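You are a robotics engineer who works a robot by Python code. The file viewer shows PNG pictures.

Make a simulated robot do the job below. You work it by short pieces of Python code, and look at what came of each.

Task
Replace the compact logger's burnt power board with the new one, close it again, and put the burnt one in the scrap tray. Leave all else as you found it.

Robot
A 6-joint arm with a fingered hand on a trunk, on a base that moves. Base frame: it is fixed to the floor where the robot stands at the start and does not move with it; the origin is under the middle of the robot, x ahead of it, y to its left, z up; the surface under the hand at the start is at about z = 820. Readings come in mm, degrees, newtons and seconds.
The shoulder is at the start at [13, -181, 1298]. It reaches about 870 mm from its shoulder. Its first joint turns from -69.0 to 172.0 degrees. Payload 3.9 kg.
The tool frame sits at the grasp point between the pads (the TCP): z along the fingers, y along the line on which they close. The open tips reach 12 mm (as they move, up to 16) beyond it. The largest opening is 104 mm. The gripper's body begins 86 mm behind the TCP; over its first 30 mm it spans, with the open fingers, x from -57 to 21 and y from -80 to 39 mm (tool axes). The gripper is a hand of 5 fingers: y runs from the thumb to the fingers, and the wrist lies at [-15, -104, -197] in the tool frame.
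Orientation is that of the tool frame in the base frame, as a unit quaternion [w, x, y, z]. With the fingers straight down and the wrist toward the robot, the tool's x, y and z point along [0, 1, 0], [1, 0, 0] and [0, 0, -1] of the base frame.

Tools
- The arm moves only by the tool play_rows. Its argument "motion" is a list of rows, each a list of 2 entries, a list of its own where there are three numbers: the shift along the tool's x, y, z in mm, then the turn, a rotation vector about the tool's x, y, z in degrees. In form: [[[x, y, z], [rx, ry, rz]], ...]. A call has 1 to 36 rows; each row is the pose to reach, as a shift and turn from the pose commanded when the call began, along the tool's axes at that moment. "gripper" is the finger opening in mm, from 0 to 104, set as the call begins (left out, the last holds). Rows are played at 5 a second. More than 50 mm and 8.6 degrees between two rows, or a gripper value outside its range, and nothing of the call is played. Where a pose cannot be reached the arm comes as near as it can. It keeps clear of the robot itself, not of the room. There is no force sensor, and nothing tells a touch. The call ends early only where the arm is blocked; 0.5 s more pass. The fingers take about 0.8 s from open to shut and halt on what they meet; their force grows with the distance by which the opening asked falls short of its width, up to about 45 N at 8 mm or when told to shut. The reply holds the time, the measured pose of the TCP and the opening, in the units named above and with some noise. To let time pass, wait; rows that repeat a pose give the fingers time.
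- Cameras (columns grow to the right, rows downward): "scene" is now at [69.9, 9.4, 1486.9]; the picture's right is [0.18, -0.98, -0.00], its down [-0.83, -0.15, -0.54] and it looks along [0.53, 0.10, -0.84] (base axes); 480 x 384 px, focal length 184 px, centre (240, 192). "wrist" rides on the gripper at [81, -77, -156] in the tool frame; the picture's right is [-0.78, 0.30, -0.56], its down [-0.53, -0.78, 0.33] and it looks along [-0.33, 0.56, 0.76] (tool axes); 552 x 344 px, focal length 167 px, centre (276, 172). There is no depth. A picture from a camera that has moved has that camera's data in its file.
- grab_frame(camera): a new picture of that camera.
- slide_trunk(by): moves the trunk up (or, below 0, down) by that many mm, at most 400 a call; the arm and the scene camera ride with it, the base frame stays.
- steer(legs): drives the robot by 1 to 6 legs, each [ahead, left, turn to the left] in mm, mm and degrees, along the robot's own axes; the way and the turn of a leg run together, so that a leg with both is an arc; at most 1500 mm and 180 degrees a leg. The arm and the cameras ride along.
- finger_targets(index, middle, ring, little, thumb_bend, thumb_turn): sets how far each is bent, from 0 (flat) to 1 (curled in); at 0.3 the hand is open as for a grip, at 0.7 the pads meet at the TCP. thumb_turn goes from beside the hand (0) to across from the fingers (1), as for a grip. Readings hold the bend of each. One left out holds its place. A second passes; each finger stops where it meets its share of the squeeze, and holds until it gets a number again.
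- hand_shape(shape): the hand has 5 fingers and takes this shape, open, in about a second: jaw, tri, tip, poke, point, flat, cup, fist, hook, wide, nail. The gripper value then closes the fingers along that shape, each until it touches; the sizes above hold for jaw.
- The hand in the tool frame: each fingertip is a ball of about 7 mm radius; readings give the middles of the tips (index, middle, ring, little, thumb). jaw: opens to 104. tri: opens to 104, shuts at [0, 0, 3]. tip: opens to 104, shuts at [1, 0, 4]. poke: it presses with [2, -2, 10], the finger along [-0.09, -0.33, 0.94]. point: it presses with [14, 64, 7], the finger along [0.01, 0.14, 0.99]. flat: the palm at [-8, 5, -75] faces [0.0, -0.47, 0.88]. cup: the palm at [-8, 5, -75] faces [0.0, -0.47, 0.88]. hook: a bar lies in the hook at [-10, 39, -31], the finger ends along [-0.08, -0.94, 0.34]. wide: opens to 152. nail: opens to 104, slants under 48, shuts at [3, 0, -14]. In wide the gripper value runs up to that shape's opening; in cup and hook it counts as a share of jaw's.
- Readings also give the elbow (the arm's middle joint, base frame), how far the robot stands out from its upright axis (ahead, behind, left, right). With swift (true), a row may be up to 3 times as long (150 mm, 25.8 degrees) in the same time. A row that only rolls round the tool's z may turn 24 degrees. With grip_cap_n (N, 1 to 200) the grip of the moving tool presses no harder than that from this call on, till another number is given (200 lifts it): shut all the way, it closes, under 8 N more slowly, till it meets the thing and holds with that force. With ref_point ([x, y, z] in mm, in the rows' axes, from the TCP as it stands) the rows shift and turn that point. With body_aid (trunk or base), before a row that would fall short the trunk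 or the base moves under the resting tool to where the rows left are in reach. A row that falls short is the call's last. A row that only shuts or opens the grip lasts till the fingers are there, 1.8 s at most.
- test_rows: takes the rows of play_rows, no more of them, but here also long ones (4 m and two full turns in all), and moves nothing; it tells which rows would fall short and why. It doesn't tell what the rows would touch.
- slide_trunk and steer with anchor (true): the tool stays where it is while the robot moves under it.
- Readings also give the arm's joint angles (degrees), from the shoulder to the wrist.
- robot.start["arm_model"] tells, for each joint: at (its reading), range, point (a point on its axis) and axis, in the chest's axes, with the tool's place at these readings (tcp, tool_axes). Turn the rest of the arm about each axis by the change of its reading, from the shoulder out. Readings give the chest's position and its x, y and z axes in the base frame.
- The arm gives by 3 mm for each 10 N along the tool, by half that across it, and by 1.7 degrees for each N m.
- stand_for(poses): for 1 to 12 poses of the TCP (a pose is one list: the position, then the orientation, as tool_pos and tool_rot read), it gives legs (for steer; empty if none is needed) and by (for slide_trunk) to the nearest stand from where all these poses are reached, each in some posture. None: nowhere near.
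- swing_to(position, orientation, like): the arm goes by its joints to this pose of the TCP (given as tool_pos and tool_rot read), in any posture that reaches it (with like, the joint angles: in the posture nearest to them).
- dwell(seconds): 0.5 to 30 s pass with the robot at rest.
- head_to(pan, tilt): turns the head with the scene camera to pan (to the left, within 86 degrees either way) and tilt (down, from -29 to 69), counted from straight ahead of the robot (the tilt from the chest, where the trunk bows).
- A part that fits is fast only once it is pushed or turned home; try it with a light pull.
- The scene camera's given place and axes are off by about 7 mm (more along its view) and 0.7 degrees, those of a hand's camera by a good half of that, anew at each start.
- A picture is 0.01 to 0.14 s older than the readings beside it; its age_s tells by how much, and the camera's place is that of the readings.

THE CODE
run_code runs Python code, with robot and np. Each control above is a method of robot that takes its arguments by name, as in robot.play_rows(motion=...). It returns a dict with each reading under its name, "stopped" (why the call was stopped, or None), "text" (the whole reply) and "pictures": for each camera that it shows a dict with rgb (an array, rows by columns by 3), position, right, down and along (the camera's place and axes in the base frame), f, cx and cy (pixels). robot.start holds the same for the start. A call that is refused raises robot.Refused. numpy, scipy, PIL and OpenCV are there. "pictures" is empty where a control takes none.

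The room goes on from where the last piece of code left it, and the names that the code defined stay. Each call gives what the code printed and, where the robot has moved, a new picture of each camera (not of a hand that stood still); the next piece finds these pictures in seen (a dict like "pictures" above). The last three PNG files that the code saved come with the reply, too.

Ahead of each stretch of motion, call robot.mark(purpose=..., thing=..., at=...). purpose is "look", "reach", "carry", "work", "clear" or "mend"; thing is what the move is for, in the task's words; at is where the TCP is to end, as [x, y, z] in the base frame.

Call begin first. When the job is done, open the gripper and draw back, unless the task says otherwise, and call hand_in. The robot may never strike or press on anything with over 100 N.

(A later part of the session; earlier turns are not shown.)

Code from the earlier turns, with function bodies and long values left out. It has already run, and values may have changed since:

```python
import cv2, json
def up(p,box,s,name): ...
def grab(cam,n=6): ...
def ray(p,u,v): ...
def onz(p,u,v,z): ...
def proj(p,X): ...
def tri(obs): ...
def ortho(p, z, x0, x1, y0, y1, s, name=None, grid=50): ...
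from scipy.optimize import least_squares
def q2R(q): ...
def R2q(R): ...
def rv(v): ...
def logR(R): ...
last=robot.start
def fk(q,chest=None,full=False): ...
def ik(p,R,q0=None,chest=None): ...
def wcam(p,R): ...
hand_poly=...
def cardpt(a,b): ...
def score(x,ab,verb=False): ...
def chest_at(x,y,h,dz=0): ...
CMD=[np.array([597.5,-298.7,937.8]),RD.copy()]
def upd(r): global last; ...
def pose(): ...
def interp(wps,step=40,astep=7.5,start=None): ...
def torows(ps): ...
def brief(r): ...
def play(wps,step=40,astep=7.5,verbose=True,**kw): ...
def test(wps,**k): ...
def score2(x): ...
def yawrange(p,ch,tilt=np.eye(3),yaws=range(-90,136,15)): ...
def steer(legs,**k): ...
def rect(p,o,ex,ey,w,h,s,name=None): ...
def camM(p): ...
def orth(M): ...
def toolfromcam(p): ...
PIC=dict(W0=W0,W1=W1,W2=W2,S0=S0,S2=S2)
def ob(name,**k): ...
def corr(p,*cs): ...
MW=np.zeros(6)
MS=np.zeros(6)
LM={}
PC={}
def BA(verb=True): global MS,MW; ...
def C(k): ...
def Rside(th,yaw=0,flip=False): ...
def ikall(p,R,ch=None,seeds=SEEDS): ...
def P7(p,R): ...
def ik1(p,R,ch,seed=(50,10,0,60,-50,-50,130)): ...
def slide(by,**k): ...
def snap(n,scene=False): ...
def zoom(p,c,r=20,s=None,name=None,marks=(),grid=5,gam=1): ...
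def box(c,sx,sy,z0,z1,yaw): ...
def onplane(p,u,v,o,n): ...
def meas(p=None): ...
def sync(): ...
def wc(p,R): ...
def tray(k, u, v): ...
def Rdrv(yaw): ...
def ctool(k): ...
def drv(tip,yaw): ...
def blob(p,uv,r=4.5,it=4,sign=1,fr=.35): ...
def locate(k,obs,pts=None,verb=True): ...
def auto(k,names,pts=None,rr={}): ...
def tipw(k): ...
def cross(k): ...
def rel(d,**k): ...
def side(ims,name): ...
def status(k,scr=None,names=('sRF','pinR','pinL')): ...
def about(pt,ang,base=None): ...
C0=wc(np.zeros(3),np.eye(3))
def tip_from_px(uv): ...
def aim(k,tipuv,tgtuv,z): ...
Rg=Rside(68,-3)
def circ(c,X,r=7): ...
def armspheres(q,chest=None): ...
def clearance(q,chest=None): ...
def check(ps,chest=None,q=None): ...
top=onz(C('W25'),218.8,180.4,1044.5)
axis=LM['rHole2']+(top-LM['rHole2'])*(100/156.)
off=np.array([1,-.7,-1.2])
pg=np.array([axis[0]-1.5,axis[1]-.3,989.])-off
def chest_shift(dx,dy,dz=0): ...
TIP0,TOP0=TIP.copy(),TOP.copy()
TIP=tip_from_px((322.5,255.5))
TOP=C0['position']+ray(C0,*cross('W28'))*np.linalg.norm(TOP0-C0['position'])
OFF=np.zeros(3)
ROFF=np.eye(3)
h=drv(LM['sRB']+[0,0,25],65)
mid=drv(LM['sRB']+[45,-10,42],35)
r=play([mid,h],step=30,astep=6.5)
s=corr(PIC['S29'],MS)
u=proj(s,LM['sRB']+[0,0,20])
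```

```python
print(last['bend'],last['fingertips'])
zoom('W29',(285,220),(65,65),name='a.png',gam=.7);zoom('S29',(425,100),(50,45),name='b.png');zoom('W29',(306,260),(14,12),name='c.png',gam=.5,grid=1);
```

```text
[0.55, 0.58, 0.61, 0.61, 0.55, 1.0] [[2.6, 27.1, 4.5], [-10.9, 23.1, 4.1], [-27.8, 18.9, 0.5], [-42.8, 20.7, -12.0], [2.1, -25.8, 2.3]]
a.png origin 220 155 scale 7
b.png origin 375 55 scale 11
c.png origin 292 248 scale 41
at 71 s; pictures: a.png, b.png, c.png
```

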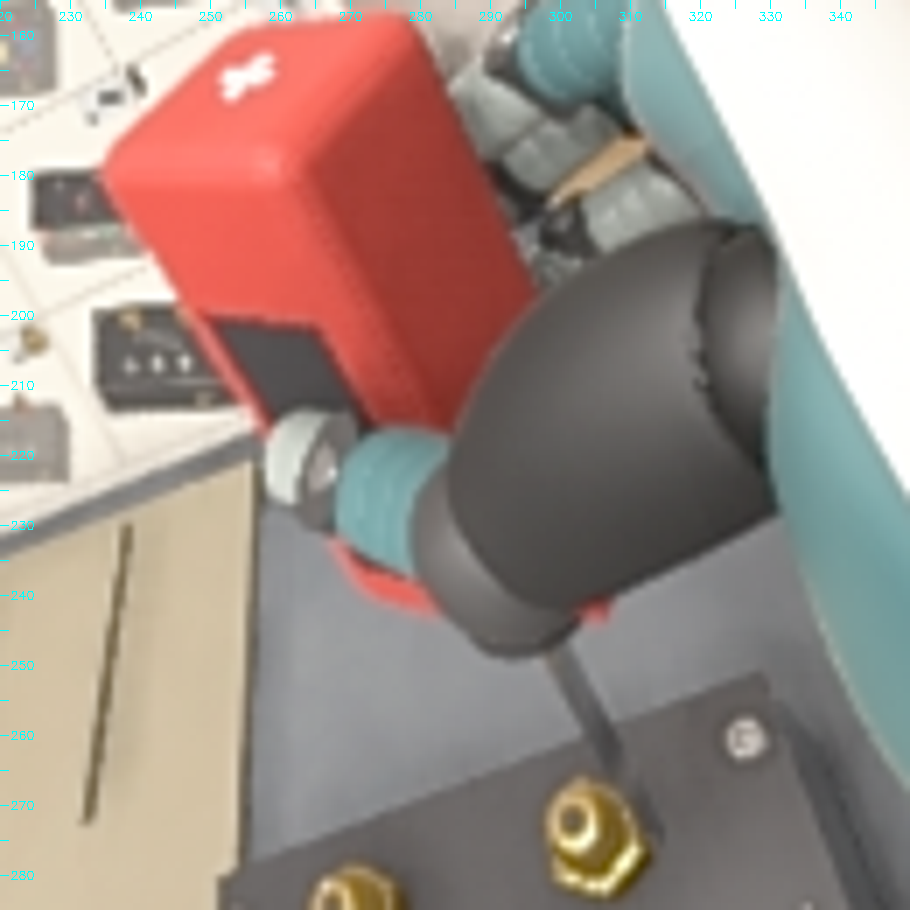

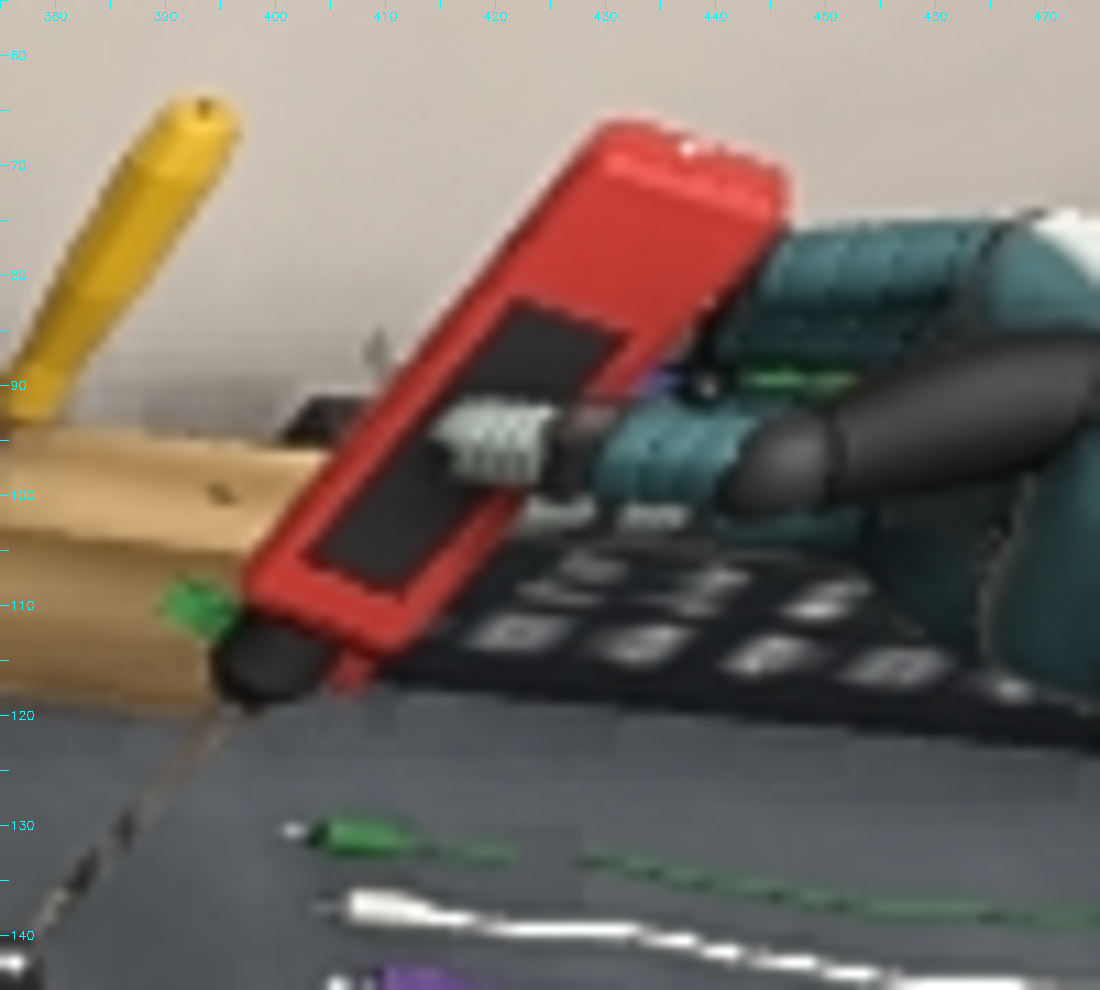

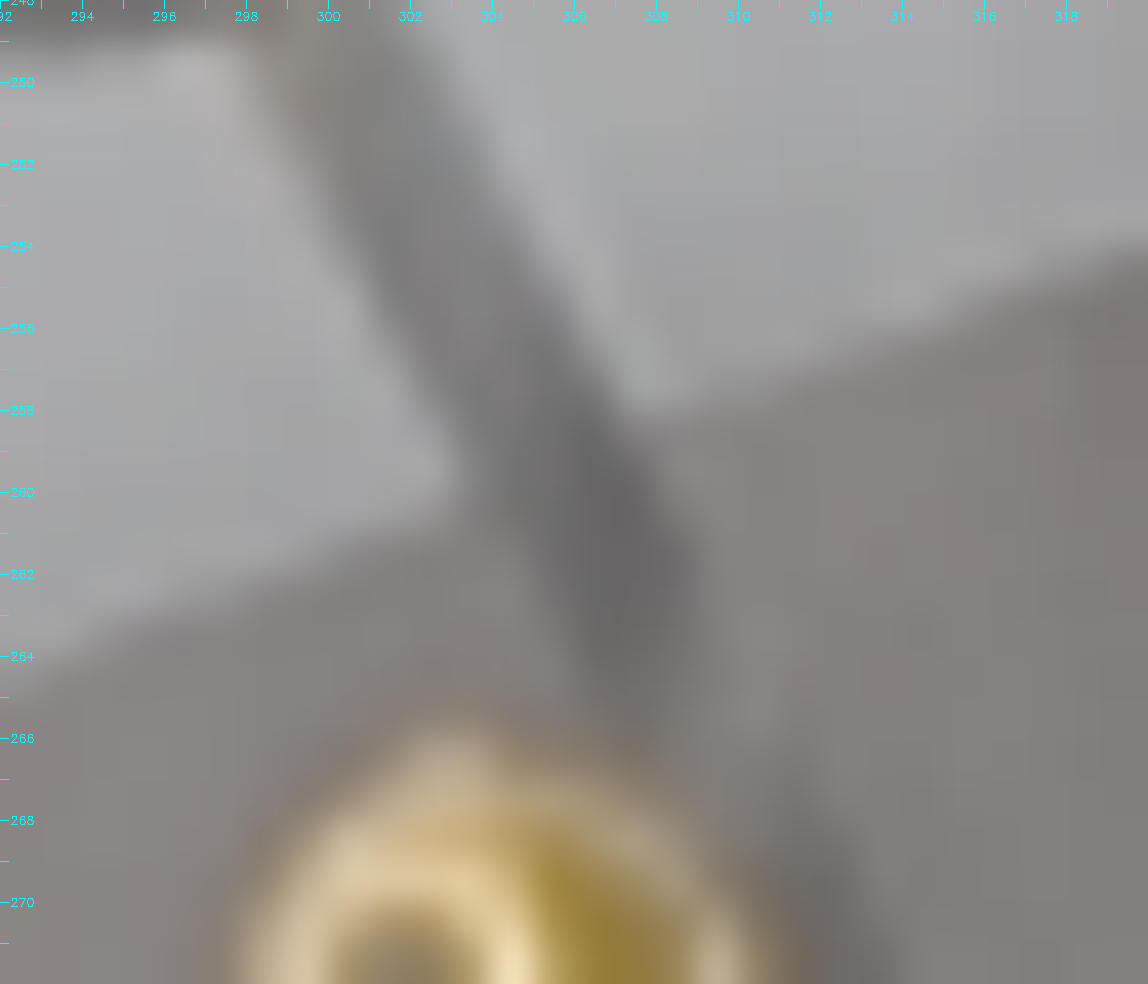

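```python
robot.mark(purpose='mend',thing='grip on the red power screwdriver',at=[float(a) for a in CMD[0]])
r=upd(robot.finger_targets(index=0.59,middle=0.595,ring=0.612,little=0.55,thumb_bend=0.59));print(r['bend'],r['fingertips'])
snap('30',True)
def cross(k,c=None):
    im=PIC[k]['rgb'].astype(float);x0,x1,y0,y1=228,275,152,186
    w=im[y0:y1,x0:x1];X,Y=np.meshgrid(np.arange(x0,x1)+.5,np.arange(y0,y1)+.5)
    red=((w[...,0]>1.6*w[...,1])&(w[...,0]>120)).astype(np.uint8);cs,_=cv2.findContours(red,cv2.RETR_EXTERNAL,cv2.CHAIN_APPROX_NONE);m=np.zeros_like(red);cv2.drawContours(m,[max(cs,key=cv2.contourArea)],-1,1,-1);m=cv2.erode(m,np.ones((3,3),np.uint8))
    ww=np.clip(w[...,1]-150,0,None)*m;return np.array([(X*ww).sum(),(Y*ww).sum()])/ww.sum()
print([cross(k) for k in('W11','W28','W29','W30')])
side([zoom(k,(303,258),(16,16),s=20,gam=.5,grid=1) for k in('W29','W30')],'a.png');side([zoom(k,(385,133),(16,16),s=20,grid=1) for k in('S29','S30')],'b.png')
```

```text
[0.58, 0.6, 0.62, 0.55, 0.54, 1.0] [[12.9, 21.2, 4.5], [-10.7, 18.8, 3.9], [-26.1, 18.4, -1.3], [-43.0, 28.4, -12.2], [-4.7, -32.4, 2.0]]
[array([248.93, 170.3 ]), array([242.69, 170.87]), array([255.22, 165.95]), array([247.28, 178.87])]
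at 72 s; pictures: scene, wrist, a.png, b.png
```

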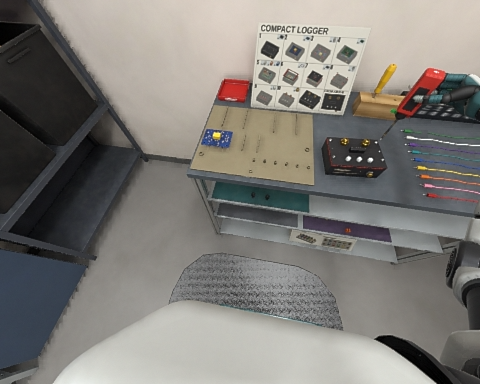

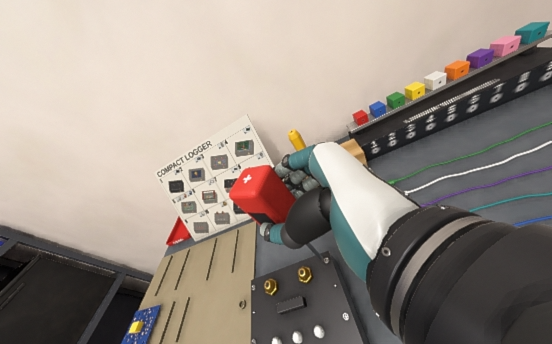

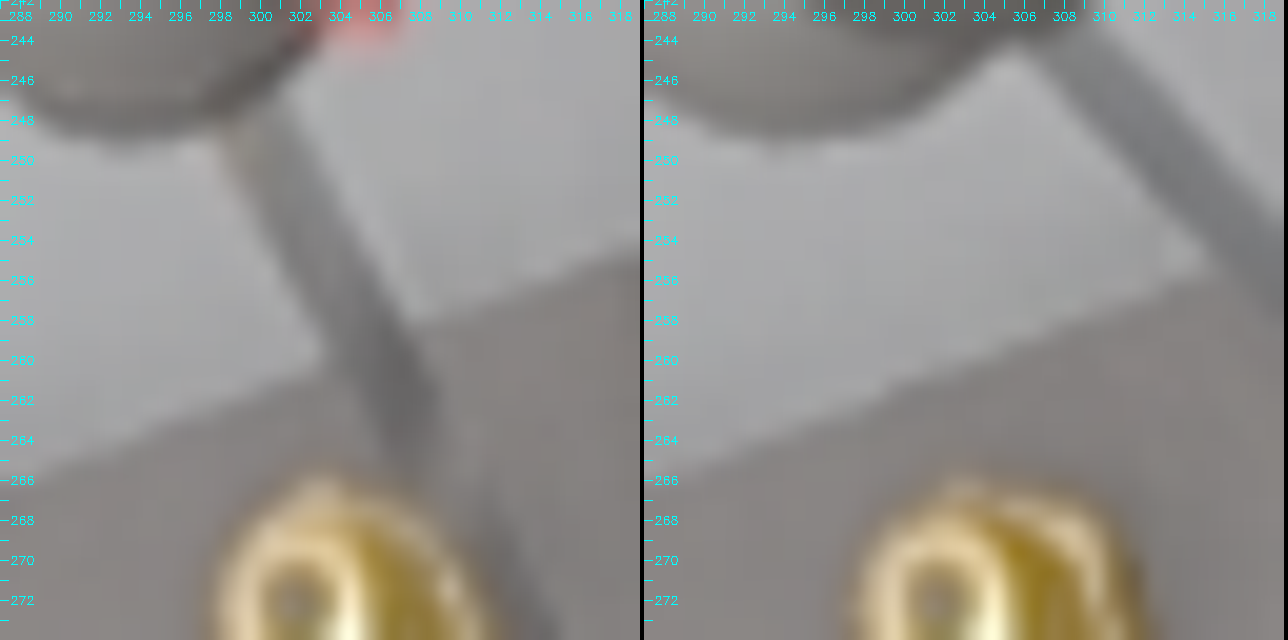

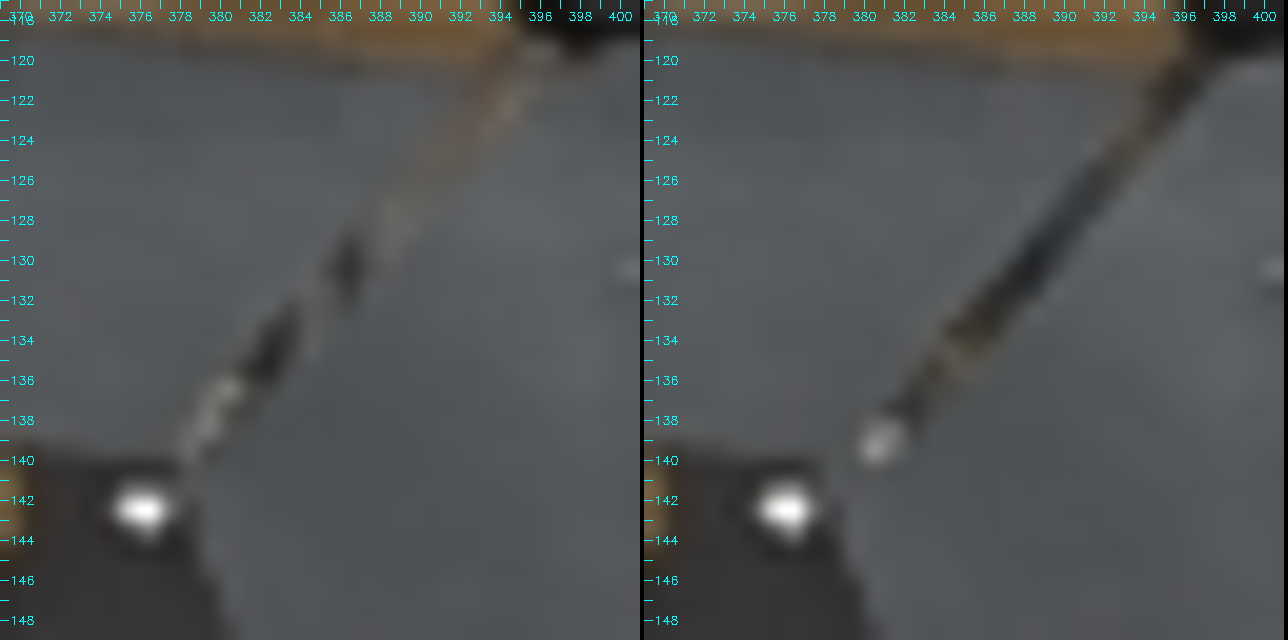

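```python
zoom('W30',(320,256),(16,13),name='a.png',gam=.6,grid=1);zoom('S30',(425,95),(45,40),name='b.png');zoom('W30',(300,305),(65,39),name='c.png');
```

```text
a.png origin 304 243 scale 38
b.png origin 380 55 scale 12
c.png origin 235 266 scale 10
at 72 s; pictures: a.png, b.png, c.png
```

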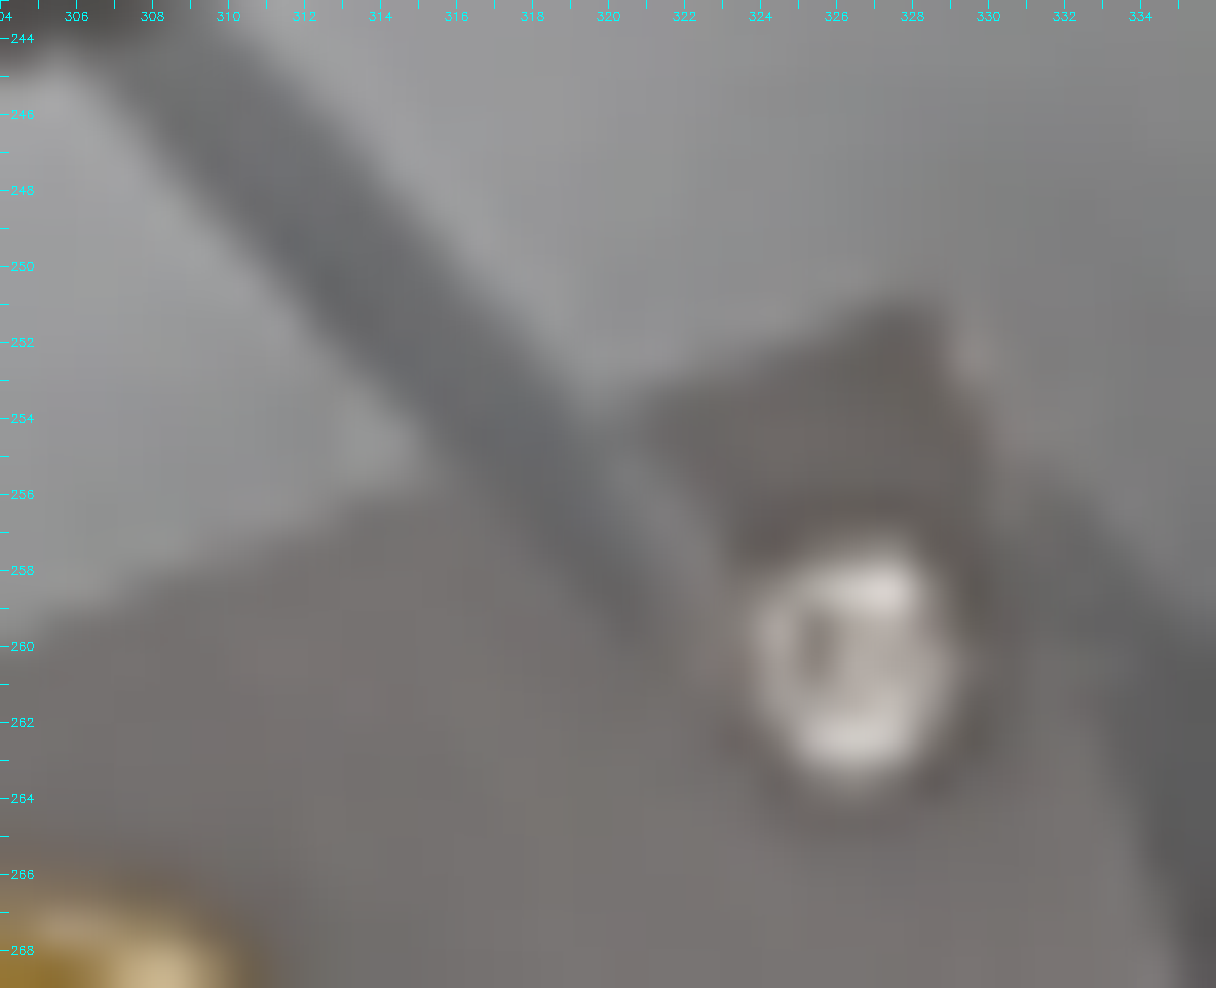

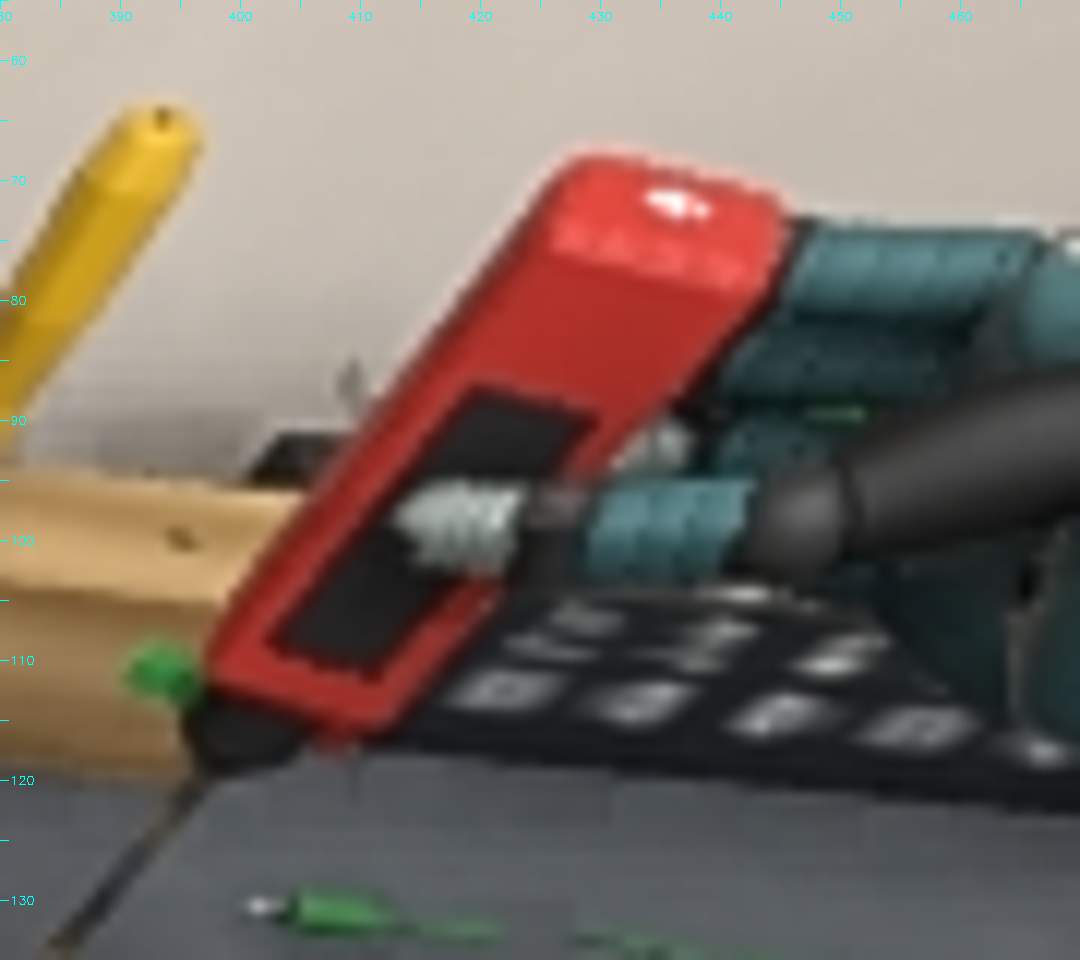

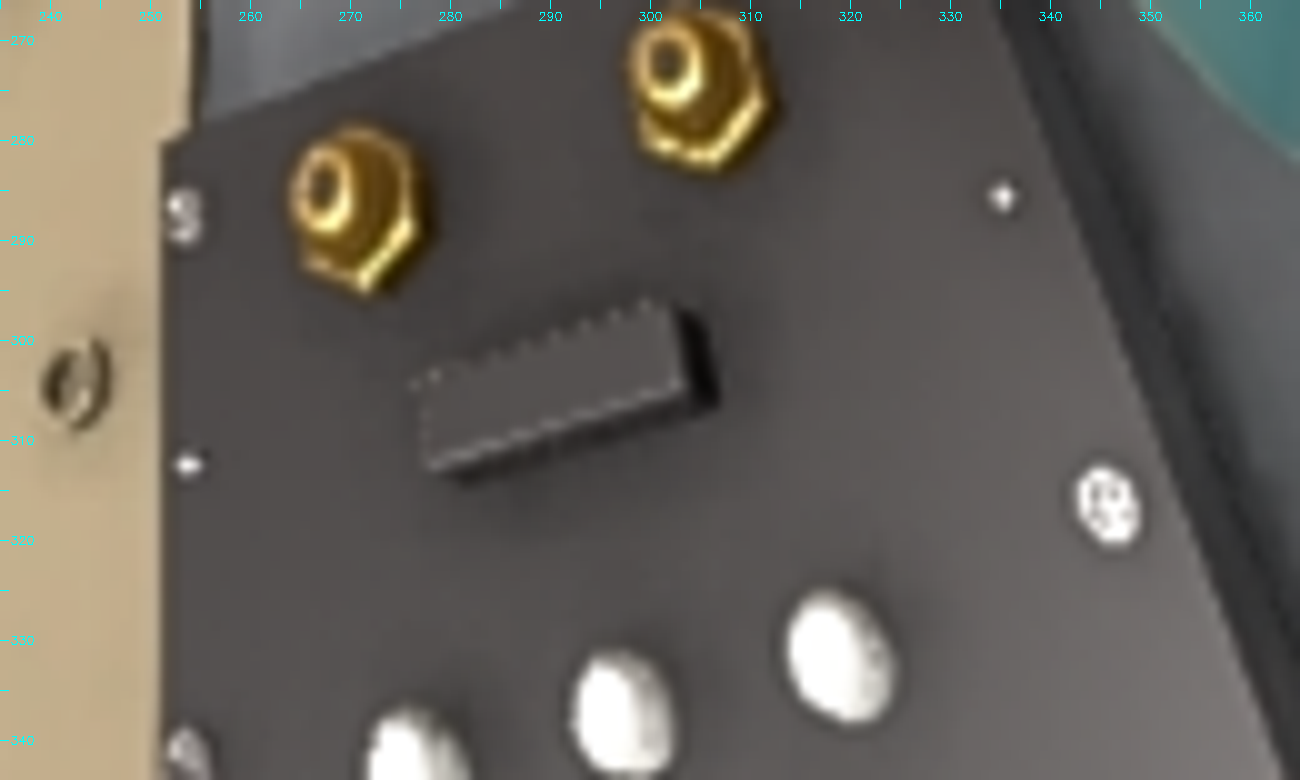

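```python
locate('W30',dict(sRB=(326.3,260.3),sRF=(345.8,316.4),sLB=(253.3,287.3),pinR=(335.2,285.6),pinL=(253.8,312.5),gR=(301.6,272.1),gL=(267.3,284.8)))
o=auto('W30',[]);s=corr(PIC['S30'],MS)
so={n:blob(PIC['S30'],proj(s,LM[n]),r=2.6) for n in('sRB','sRF','sLB','sLF')};so['yTop']=(393.6,64.8);so['rHole2']=(394.9,99.9);locate('S30',so)
def linedist(c,A,B,uv):
    a,b=proj(c,A),proj(c,B);d=(b-a)/np.linalg.norm(b-a);return np.cross(np.r_[d,0],np.c_[np.atleast_2d(uv)-a,np.zeros(len(np.atleast_2d(uv)))])[:,2]
def fitaxis(kw,topw,linew,ks=None,tops=None,tips=None,tipwpx=None):
    global TIP,TOP
    p,R=ctool(kw);cs=C(ks) if ks else None
    def f(x):
        top,tip=x[:3],x[3:];r=[(np.linalg.norm(top-tip)-220.2)/.7,*((proj(C0,top)-topw)/.3),*(linedist(C0,top,tip,linew)/.25),*((top-TOP)/(8 if ks else 1)),*((tip-TIP)/(12 if ks else 3))]
        if ks: r+=[*((proj(cs,p+R@top)-tops)/.5),*((proj(cs,p+R@tip)-tips)/.4)]
        if tipwpx is not None: r+=[*((proj(C0,tip)-tipwpx)/.5)]
        return r
    r=least_squares(f,np.r_[TOP,TIP]);TOP,TIP=r.x[:3],r.x[3:];print('TOP',TOP,'TIP',TIP,'px',proj(C0,TIP),np.round(r.fun,1))
fitaxis('W30',cross('W30'),[(309.1,245.5),(313.3,250),(317.2,254.5)],'S30',(436.3,71.8),(380,140))
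print(tipw('W30')-LM['sRB'])
```

```text
W30 corr [ 1.37 -0.95  0.97  0.04  0.   -0.09] {'sRB': [-0.1, 0.1], 'sRF': [-0.1, -0.3], 'sLB': [-0.3, 0.2], 'pinR': [0.3, 0.0], 'pinL': [0.2, -0.1], 'gR': [0.1, 0.0], 'gL': [-0.1, -0.1]}
S30 corr [-0.62 -0.74  0.47  0.04 -0.03  0.01] {'sRB': [0.1, 0.0], 'sRF': [-0.1, -0.3], 'sLB': [-0.1, -0.1], 'sLF': [-0.2, 0.0], 'yTop': [-0.0, 0.3], 'rHole2': [0.3, -0.0]}
TOP [ 45.95  -2.8  -16.49] TIP [-159.18  -17.56   62.9 ] px [323.33 260.97] [ 0.4 -0.  -0.2 -0.3 -0.4  0.4 -1.1 -0.3  0.8 -0.4 -0.6  0.1 -0.1  0.9  0.5 -0.6]
[-7.47  0.69 19.83]
at 72 s; pictures: none, as the robot has not moved
```

```python
def setoff(k):
    global OFF,ROFF
    p,R=ctool(k);OFF=p-CMD[0];ROFF=R@CMD[1].T;print('OFF',OFF,logR(ROFF))
setoff('W30')
robot.mark(purpose='reach',thing='rear right lid screw',at=[float(a) for a in drv(LM['sRB'],65)[0]])
r=play([drv(LM['sRB']+[0,0,4],65)],step=10);print(r['fingertips'])
snap('31',True)
def lidloc(k,skip=(),verb=False):
    c=corr(PIC[k],MW);o={}
    for n in('sRB','sRF','sLB','sLF','pinR','pinL','gR','gL'):
        if n in skip: continue
        u=proj(c,LM[n])
        if not(6<u[0]<546 and 6<u[1]<338) or cv2.pointPolygonTest(hand_poly,(float(u[0]),float(u[1])),True)>-4: continue
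        o[n]=blob(PIC[k],u,r=3.2,sign=-1,fr=.6) if n[0]=='g' else blob(PIC[k],u,r=3 if n[0]=='p' else 3.8)
    locate(k,o,verb=verb)
lidloc('W31',skip=('sRB',),verb=True)
print(tipw('W31')-LM['sRB'],cross('W31'))
def aimview(k,scr,name='a.png'):
    p,R=ctool(k);zoom(k,proj(C0,TIP),(16,13),name=name,gam=.6,grid=1,marks=[proj(C(k),LM[scr]),np.array([proj(C0,TIP+(TOP-TIP)*.25),proj(C0,TIP)])])
aimview('W31','sRB')
```

```text
OFF [-1.42 -1.67  0.37] [ 0.   -0.21 -0.05]
t 73.2 stop None pos [ 534.9 -187.2 1060.9] err [-1.1  0.9  0.1] rerr [ 0.3  0.1 -0.1] w 39.8 q [40.5, 40.7, 0.0, 80.1, 76.7, -54.0, 38.6]
[[15.9, 24.9, 6.0], [-9.8, 22.5, 5.1], [-26.2, 22.3, 0.9], [-43.0, 28.4, -12.2], [1.1, -26.6, 0.5]]
W31 corr [ 1.44  0.33  1.89 -0.04  0.04 -0.14] {'sRF': [-0.3, -0.2], 'sLB': [1.4, 0.2], 'pinR': [0.2, -0.1], 'pinL': [-0.5, 0.1], 'gR': [-0.0, -0.0], 'gL': [0.2, 0.1]}
[-0.01  1.52  1.82] [248.88 170.41]
a.png origin 307 248 scale 38
at 73 s; pictures: scene, wrist, a.png
```

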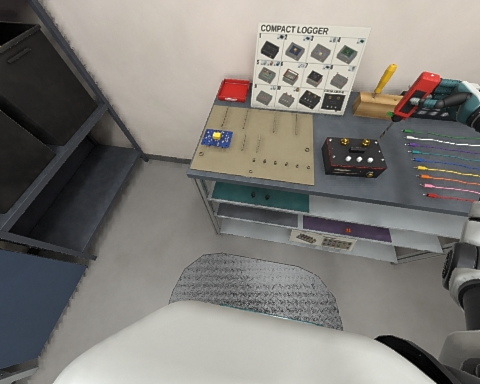

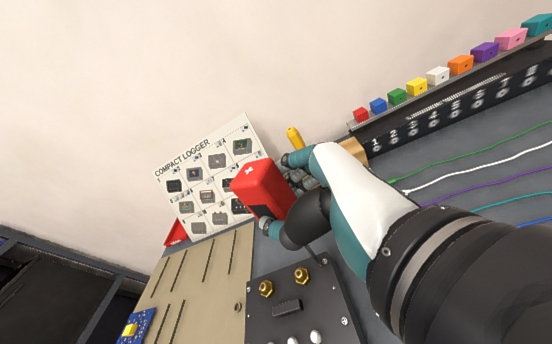

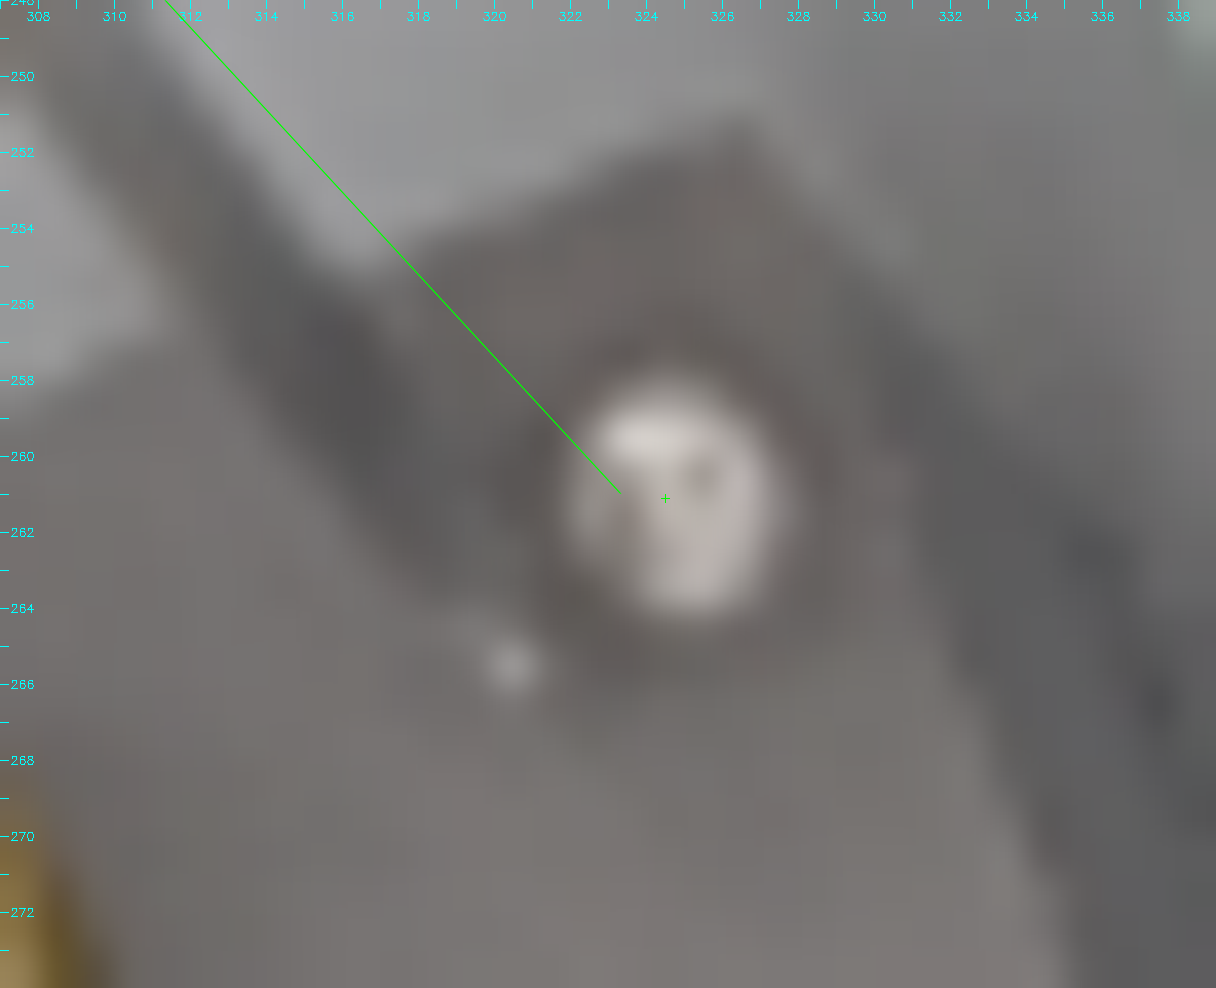

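```python
snap('32');print(cross('W32'))
r=upd(robot.dwell(seconds=1));print(r['bend'],r['fingertips'])
snap('33',True);print(cross('W33'))
side([zoom(k,(318,260),(14,14),s=16,gam=.6,grid=1) for k in('W31','W32','W33')],'a.png');side([zoom(k,(381,137),(16,16),s=20,grid=1) for k in('S31','S33')],'b.png');zoom('S33',(425,95),(45,40),name='c.png');
```

```text
[248.88 170.41]
[0.53, 0.57, 0.59, 0.55, 0.55, 1.0] [[15.9, 24.9, 6.0], [-9.8, 22.5, 5.1], [-26.2, 22.3, 0.9], [-43.0, 28.4, -12.2], [1.1, -26.6, 0.5]]
[248.87 170.41]
c.png origin 380 55 scale 12
at 74 s; pictures: scene, wrist, a.png, b.png, c.png
```

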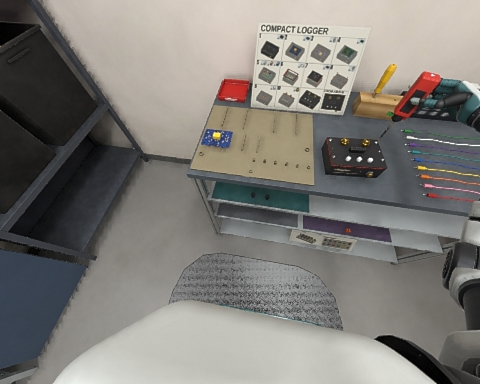

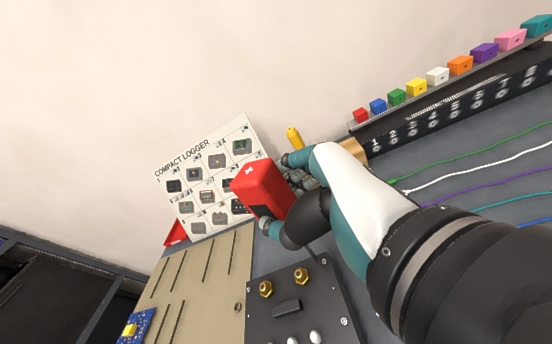

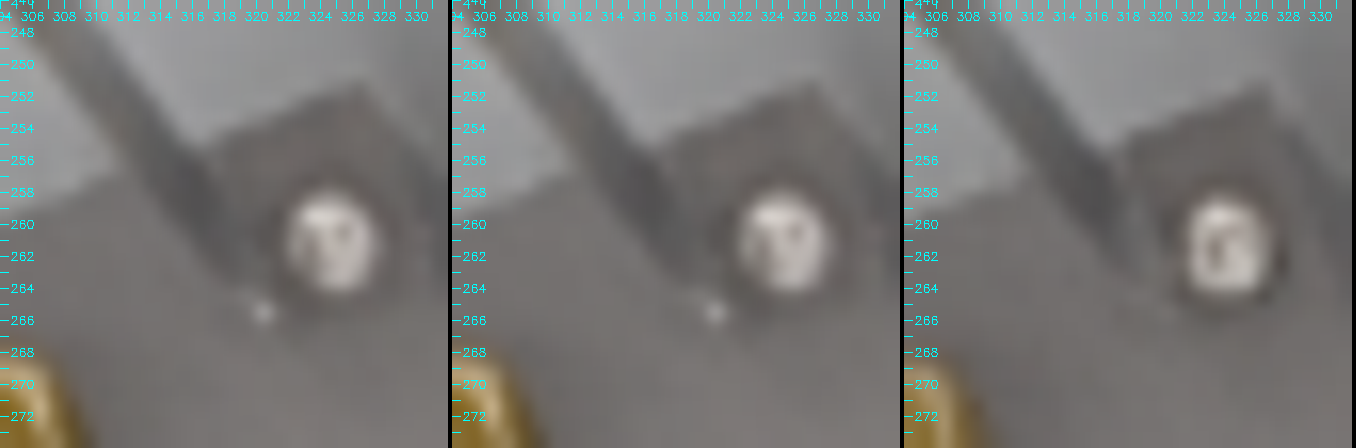

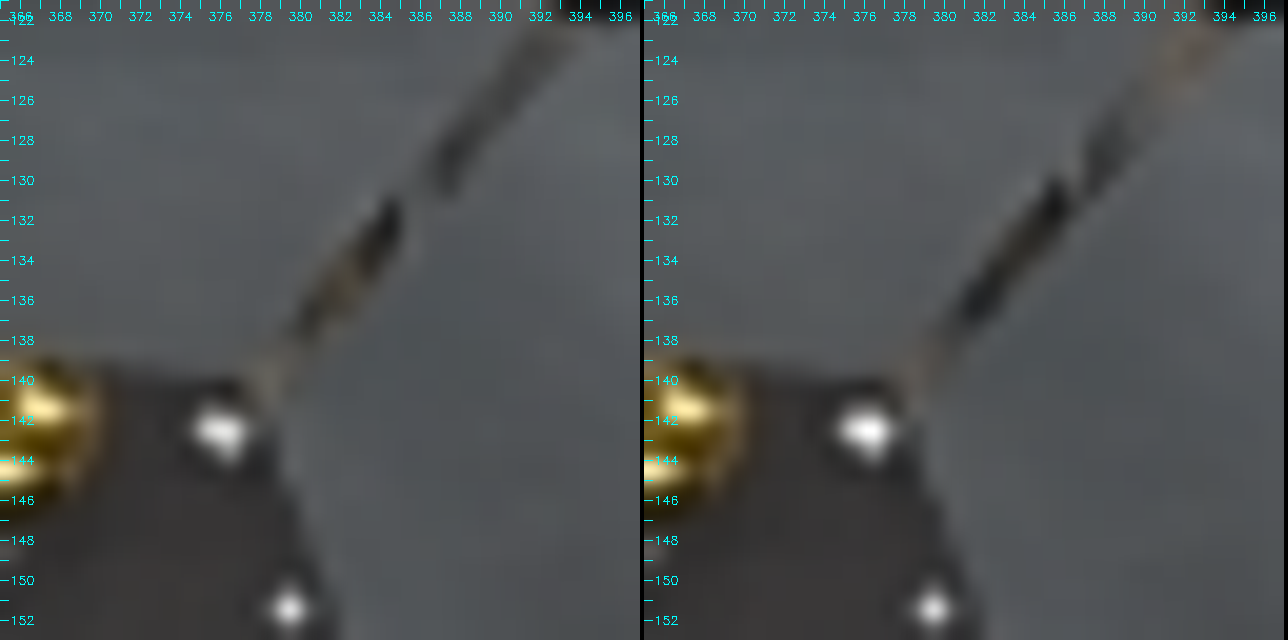

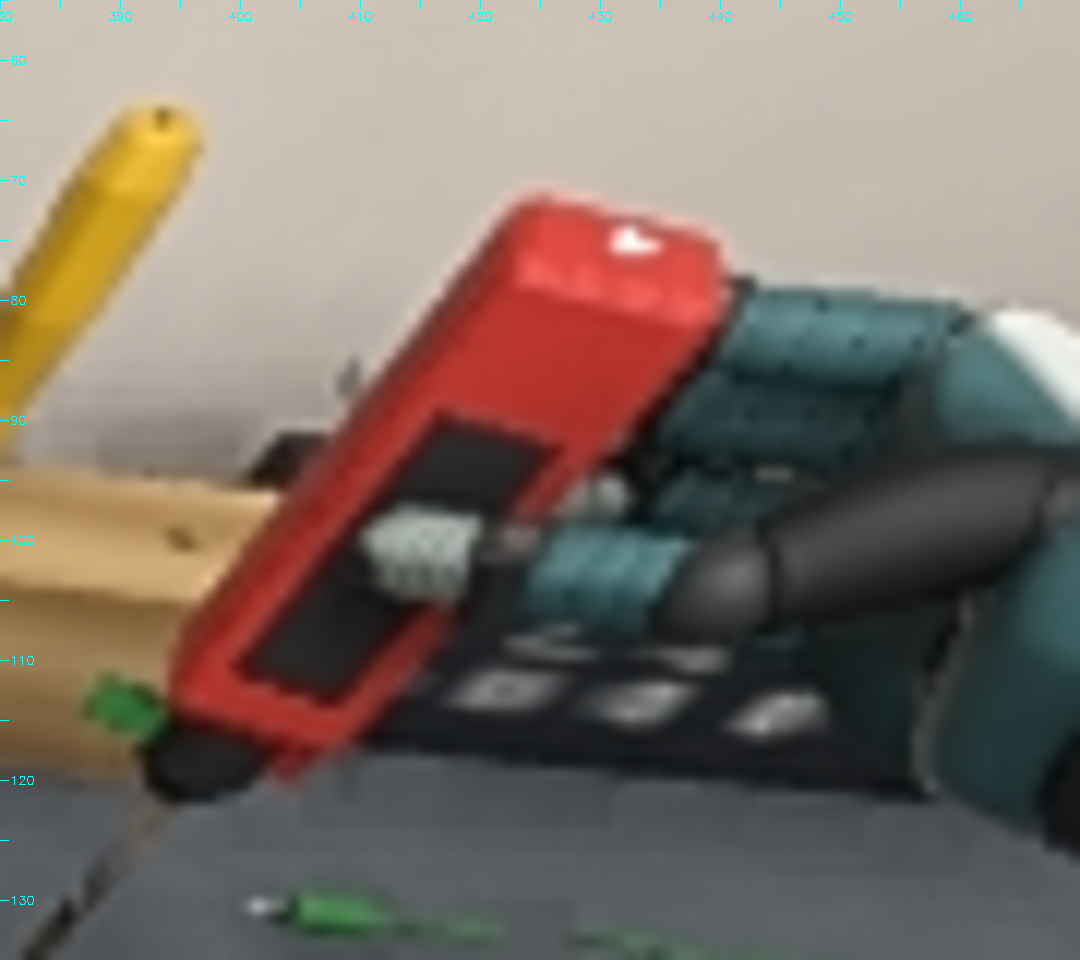

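```python
PC['S33']=PC['S31']=PC['S30']
lidloc('W33',skip=('sLB',),verb=True)
fitaxis('W33',cross('W33'),[(309.6,250),(313.3,255.3),(316,259.3)],'S33',(432.8,75),(377.6,141.6),(320.2,265.2))
print(tipw('W33')-LM['sRB']);setoff('W33')
r=play([drv(LM['sRB']+[0,0,4.5],65)],step=10);print(r['fingertips'])
snap('34',True);lidloc('W34',skip=('sRB','sLB'),verb=True);print(tipw('W34')-LM['sRB'],cross('W34'));aimview('W34','sRB')
```

```text
W33 corr [ 1.6  -0.21  0.99 -0.01  0.01 -0.07] {'sRB': [0.1, 0.0], 'sRF': [-0.1, -0.4], 'pinR': [0.1, 0.1], 'pinL': [-0.2, 0.1], 'gR': [0.1, 0.1], 'gL': [0.2, 0.2]}
TOP [ 49.17   4.83 -19.31] TIP [-152.65  -25.99   61.39] px [320.67 265.04] [-1.  -0.3 -0.5 -1.1 -0.   1.   0.4  1.  -0.4  0.5 -0.7 -0.1  0.7  1.2 -1.7  0.8  0.9 -0.3]
[-7.75  5.24  9.11]
OFF [-0.73 -1.43 -0.65] [ 0.13  0.08 -0.09]
t 74.9 stop None pos [ 531.8 -185.6 1057.6] err [-0.8  0.6  0.7] rerr [-0.1 -0.1 -0.1] w 39.8 q [37.9, 41.3, 0.0, 82.2, 77.9, -49.8, 34.6]
[[15.9, 24.9, 6.0], [-9.8, 22.5, 5.1], [-26.2, 22.3, 0.9], [-43.0, 28.4, -12.2], [1.1, -26.6, 0.5]]
W34 corr [ 2.28 -0.51  0.46  0.07  0.07 -0.12] {'sRF': [0.2, -0.3], 'pinR': [0.7, 0.1], 'pinL': [0.4, -0.3], 'gR': [-1.5, 0.8], 'gL': [-0.6, 0.1]}
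[ 1.02 -0.26  4.97] [248.73 170.44]
a.png origin 305 252 scale 38
at 75 s; pictures: scene, wrist, a.png
```

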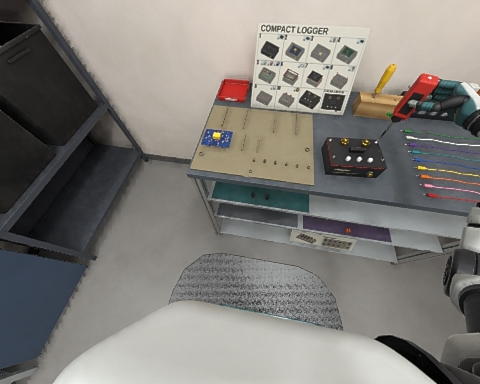

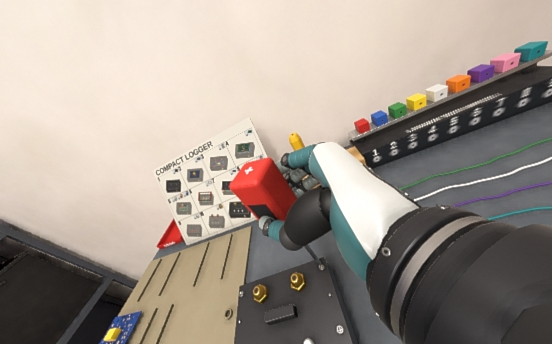

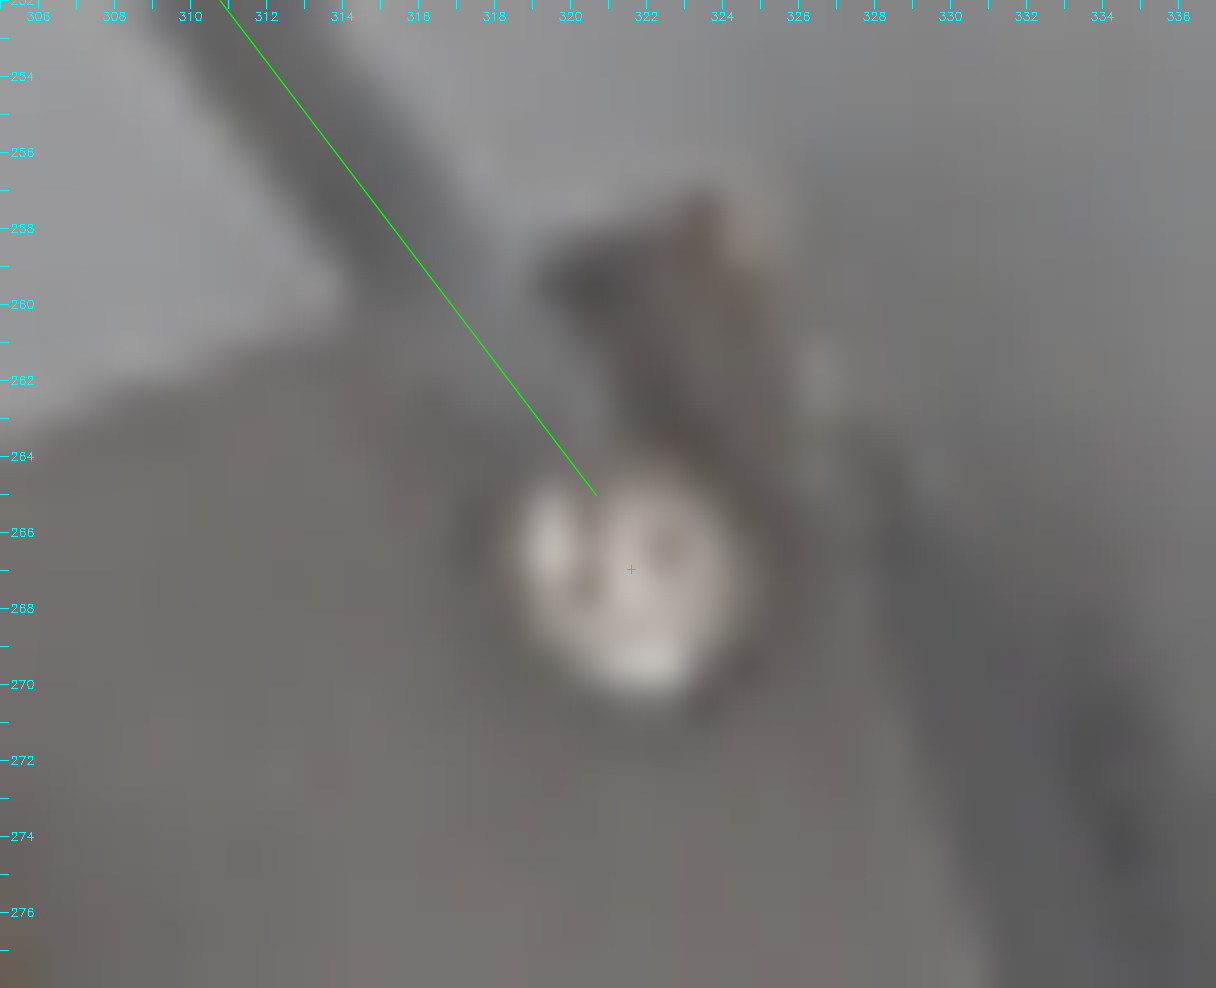

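```python
robot.mark(purpose='work',thing='rear right lid screw',at=[float(a) for a in CMD[0]+[-1,0,-10]])
p0=CMD[0].copy()
r=play([(p0+[-.9,.2,-2],CMD[1]),(p0+[-.9,.2,-10],CMD[1],3)])
def st(n,scr,skip=('sLB',)):
    snap(n,True);k='W'+n;lidloc(k,skip=(scr,)+tuple(skip));print(k,'t',last['clock'],'tip-screw',tipw(k)-LM[scr],'cmd',CMD[0]+OFF+ROFF@CMD[1]@TIP-LM[scr],'cross',cross(k),np.array(last['fingertips'])[[0,1,2,4]].tolist())
st('35','sRB')
upd(robot.dwell(seconds=.5));st('36','sRB')
side([zoom(k,(320,264),(14,14),s=16,gam=.6,grid=1) for k in('W34','W35','W36')],'a.png');side([zoom(k,(381,137),(14,14),s=16,grid=1) for k in('S34','S35','S36')],'b.png')
```

```text
t 76.2 stop None pos [ 531.7 -185.3 1049. ] err [-0.   0.7  2.1] rerr [ 0.  -0.1 -0.1] w 39.8 q [37.2, 41.1, 0.0, 81.6, 78.8, -49.0, 33.1]
W35 t 76.2 tip-screw [ 1.   -0.22 -3.42] cmd [-0.9  0.2 -5.5] cross [247.43 168.5 ] [[17.2, 25.3, 5.5], [-9.8, 22.5, 5.1], [-26.2, 22.3, 0.9], [2.6, -26.7, 1.1]]
W36 t 76.9 tip-screw [ 1.3  -0.21 -3.65] cmd [-0.9  0.2 -5.5] cross [247.27 168.55] [[17.2, 25.3, 5.5], [-9.8, 22.5, 5.1], [-25.7, 21.1, -0.1], [2.4, -26.0, 1.3]]
at 77 s; pictures: scene, wrist, a.png, b.png
```

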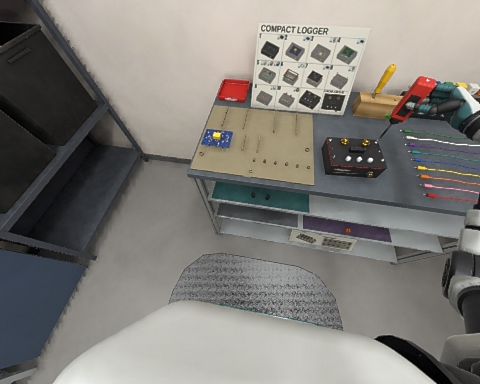

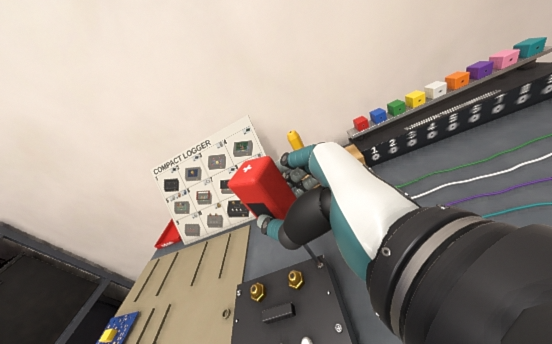

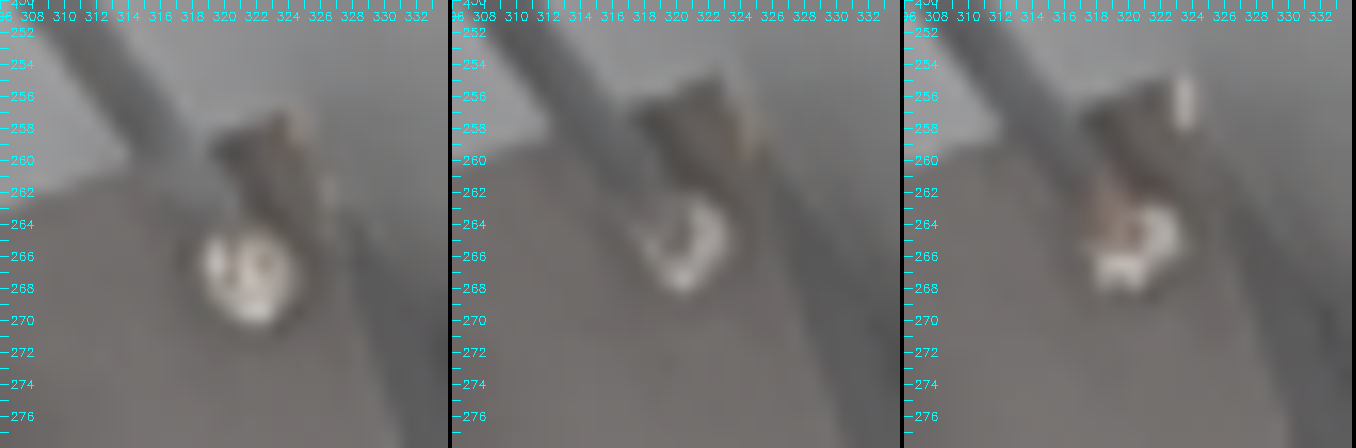

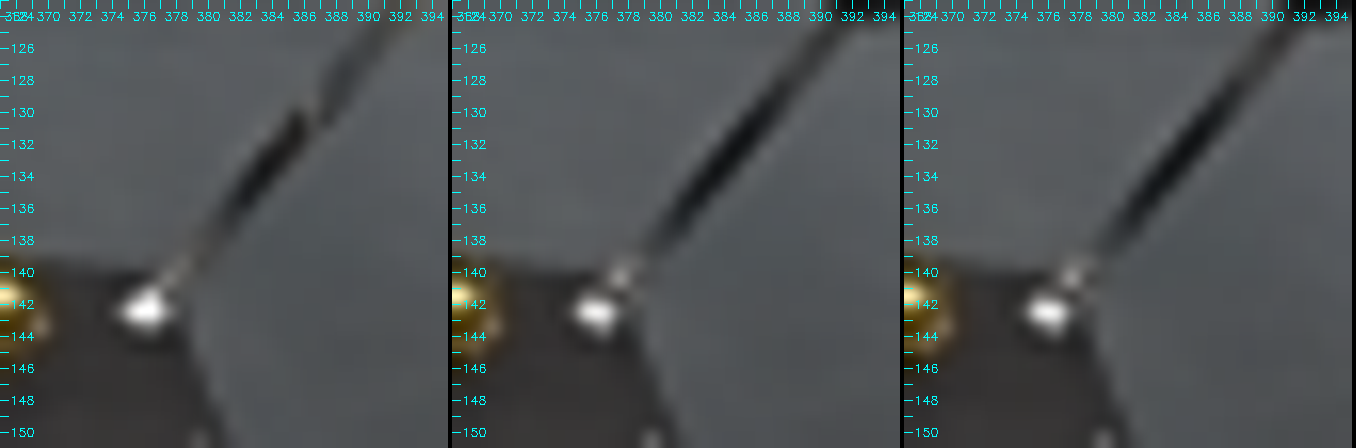

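```python
r=play([(CMD[0]+[0,0,-3.5],CMD[1],2)]);st('37','sRB')
upd(robot.dwell(seconds=.7));st('38','sRB')
side([zoom(k,(320,264),(14,14),s=16,gam=.6,grid=1) for k in('W36','W37','W38')],'a.png');side([zoom(k,(385,128),(20,20),s=11,grid=5) for k in('S36','S37','S38')],'b.png')
```

```text
t 77.8 stop None pos [ 531.6 -185.3 1049.1] err [-0.1  0.7  5.7] rerr [ 0.1 -0.6 -0.4] w 39.8 q [36.9, 41.0, 0.0, 81.7, 78.7, -48.4, 33.2]
W37 t 77.8 tip-screw [ 1.67  0.44 -4.92] cmd [-0.9  0.2 -9. ] cross [246.09 167.56] [[17.6, 27.6, 6.6], [-9.8, 22.5, 5.1], [-25.7, 21.1, -0.1], [3.5, -25.7, 1.4]]
W38 t 79.5 tip-screw [ 2.25  0.6  -5.26] cmd [-0.9  0.2 -9. ] cross [245.93 167.31] [[18.7, 27.2, 5.5], [-9.8, 22.5, 5.1], [-25.7, 21.1, -0.1], [4.4, -26.3, 0.7]]
at 80 s; pictures: scene, wrist, a.png, b.png
```

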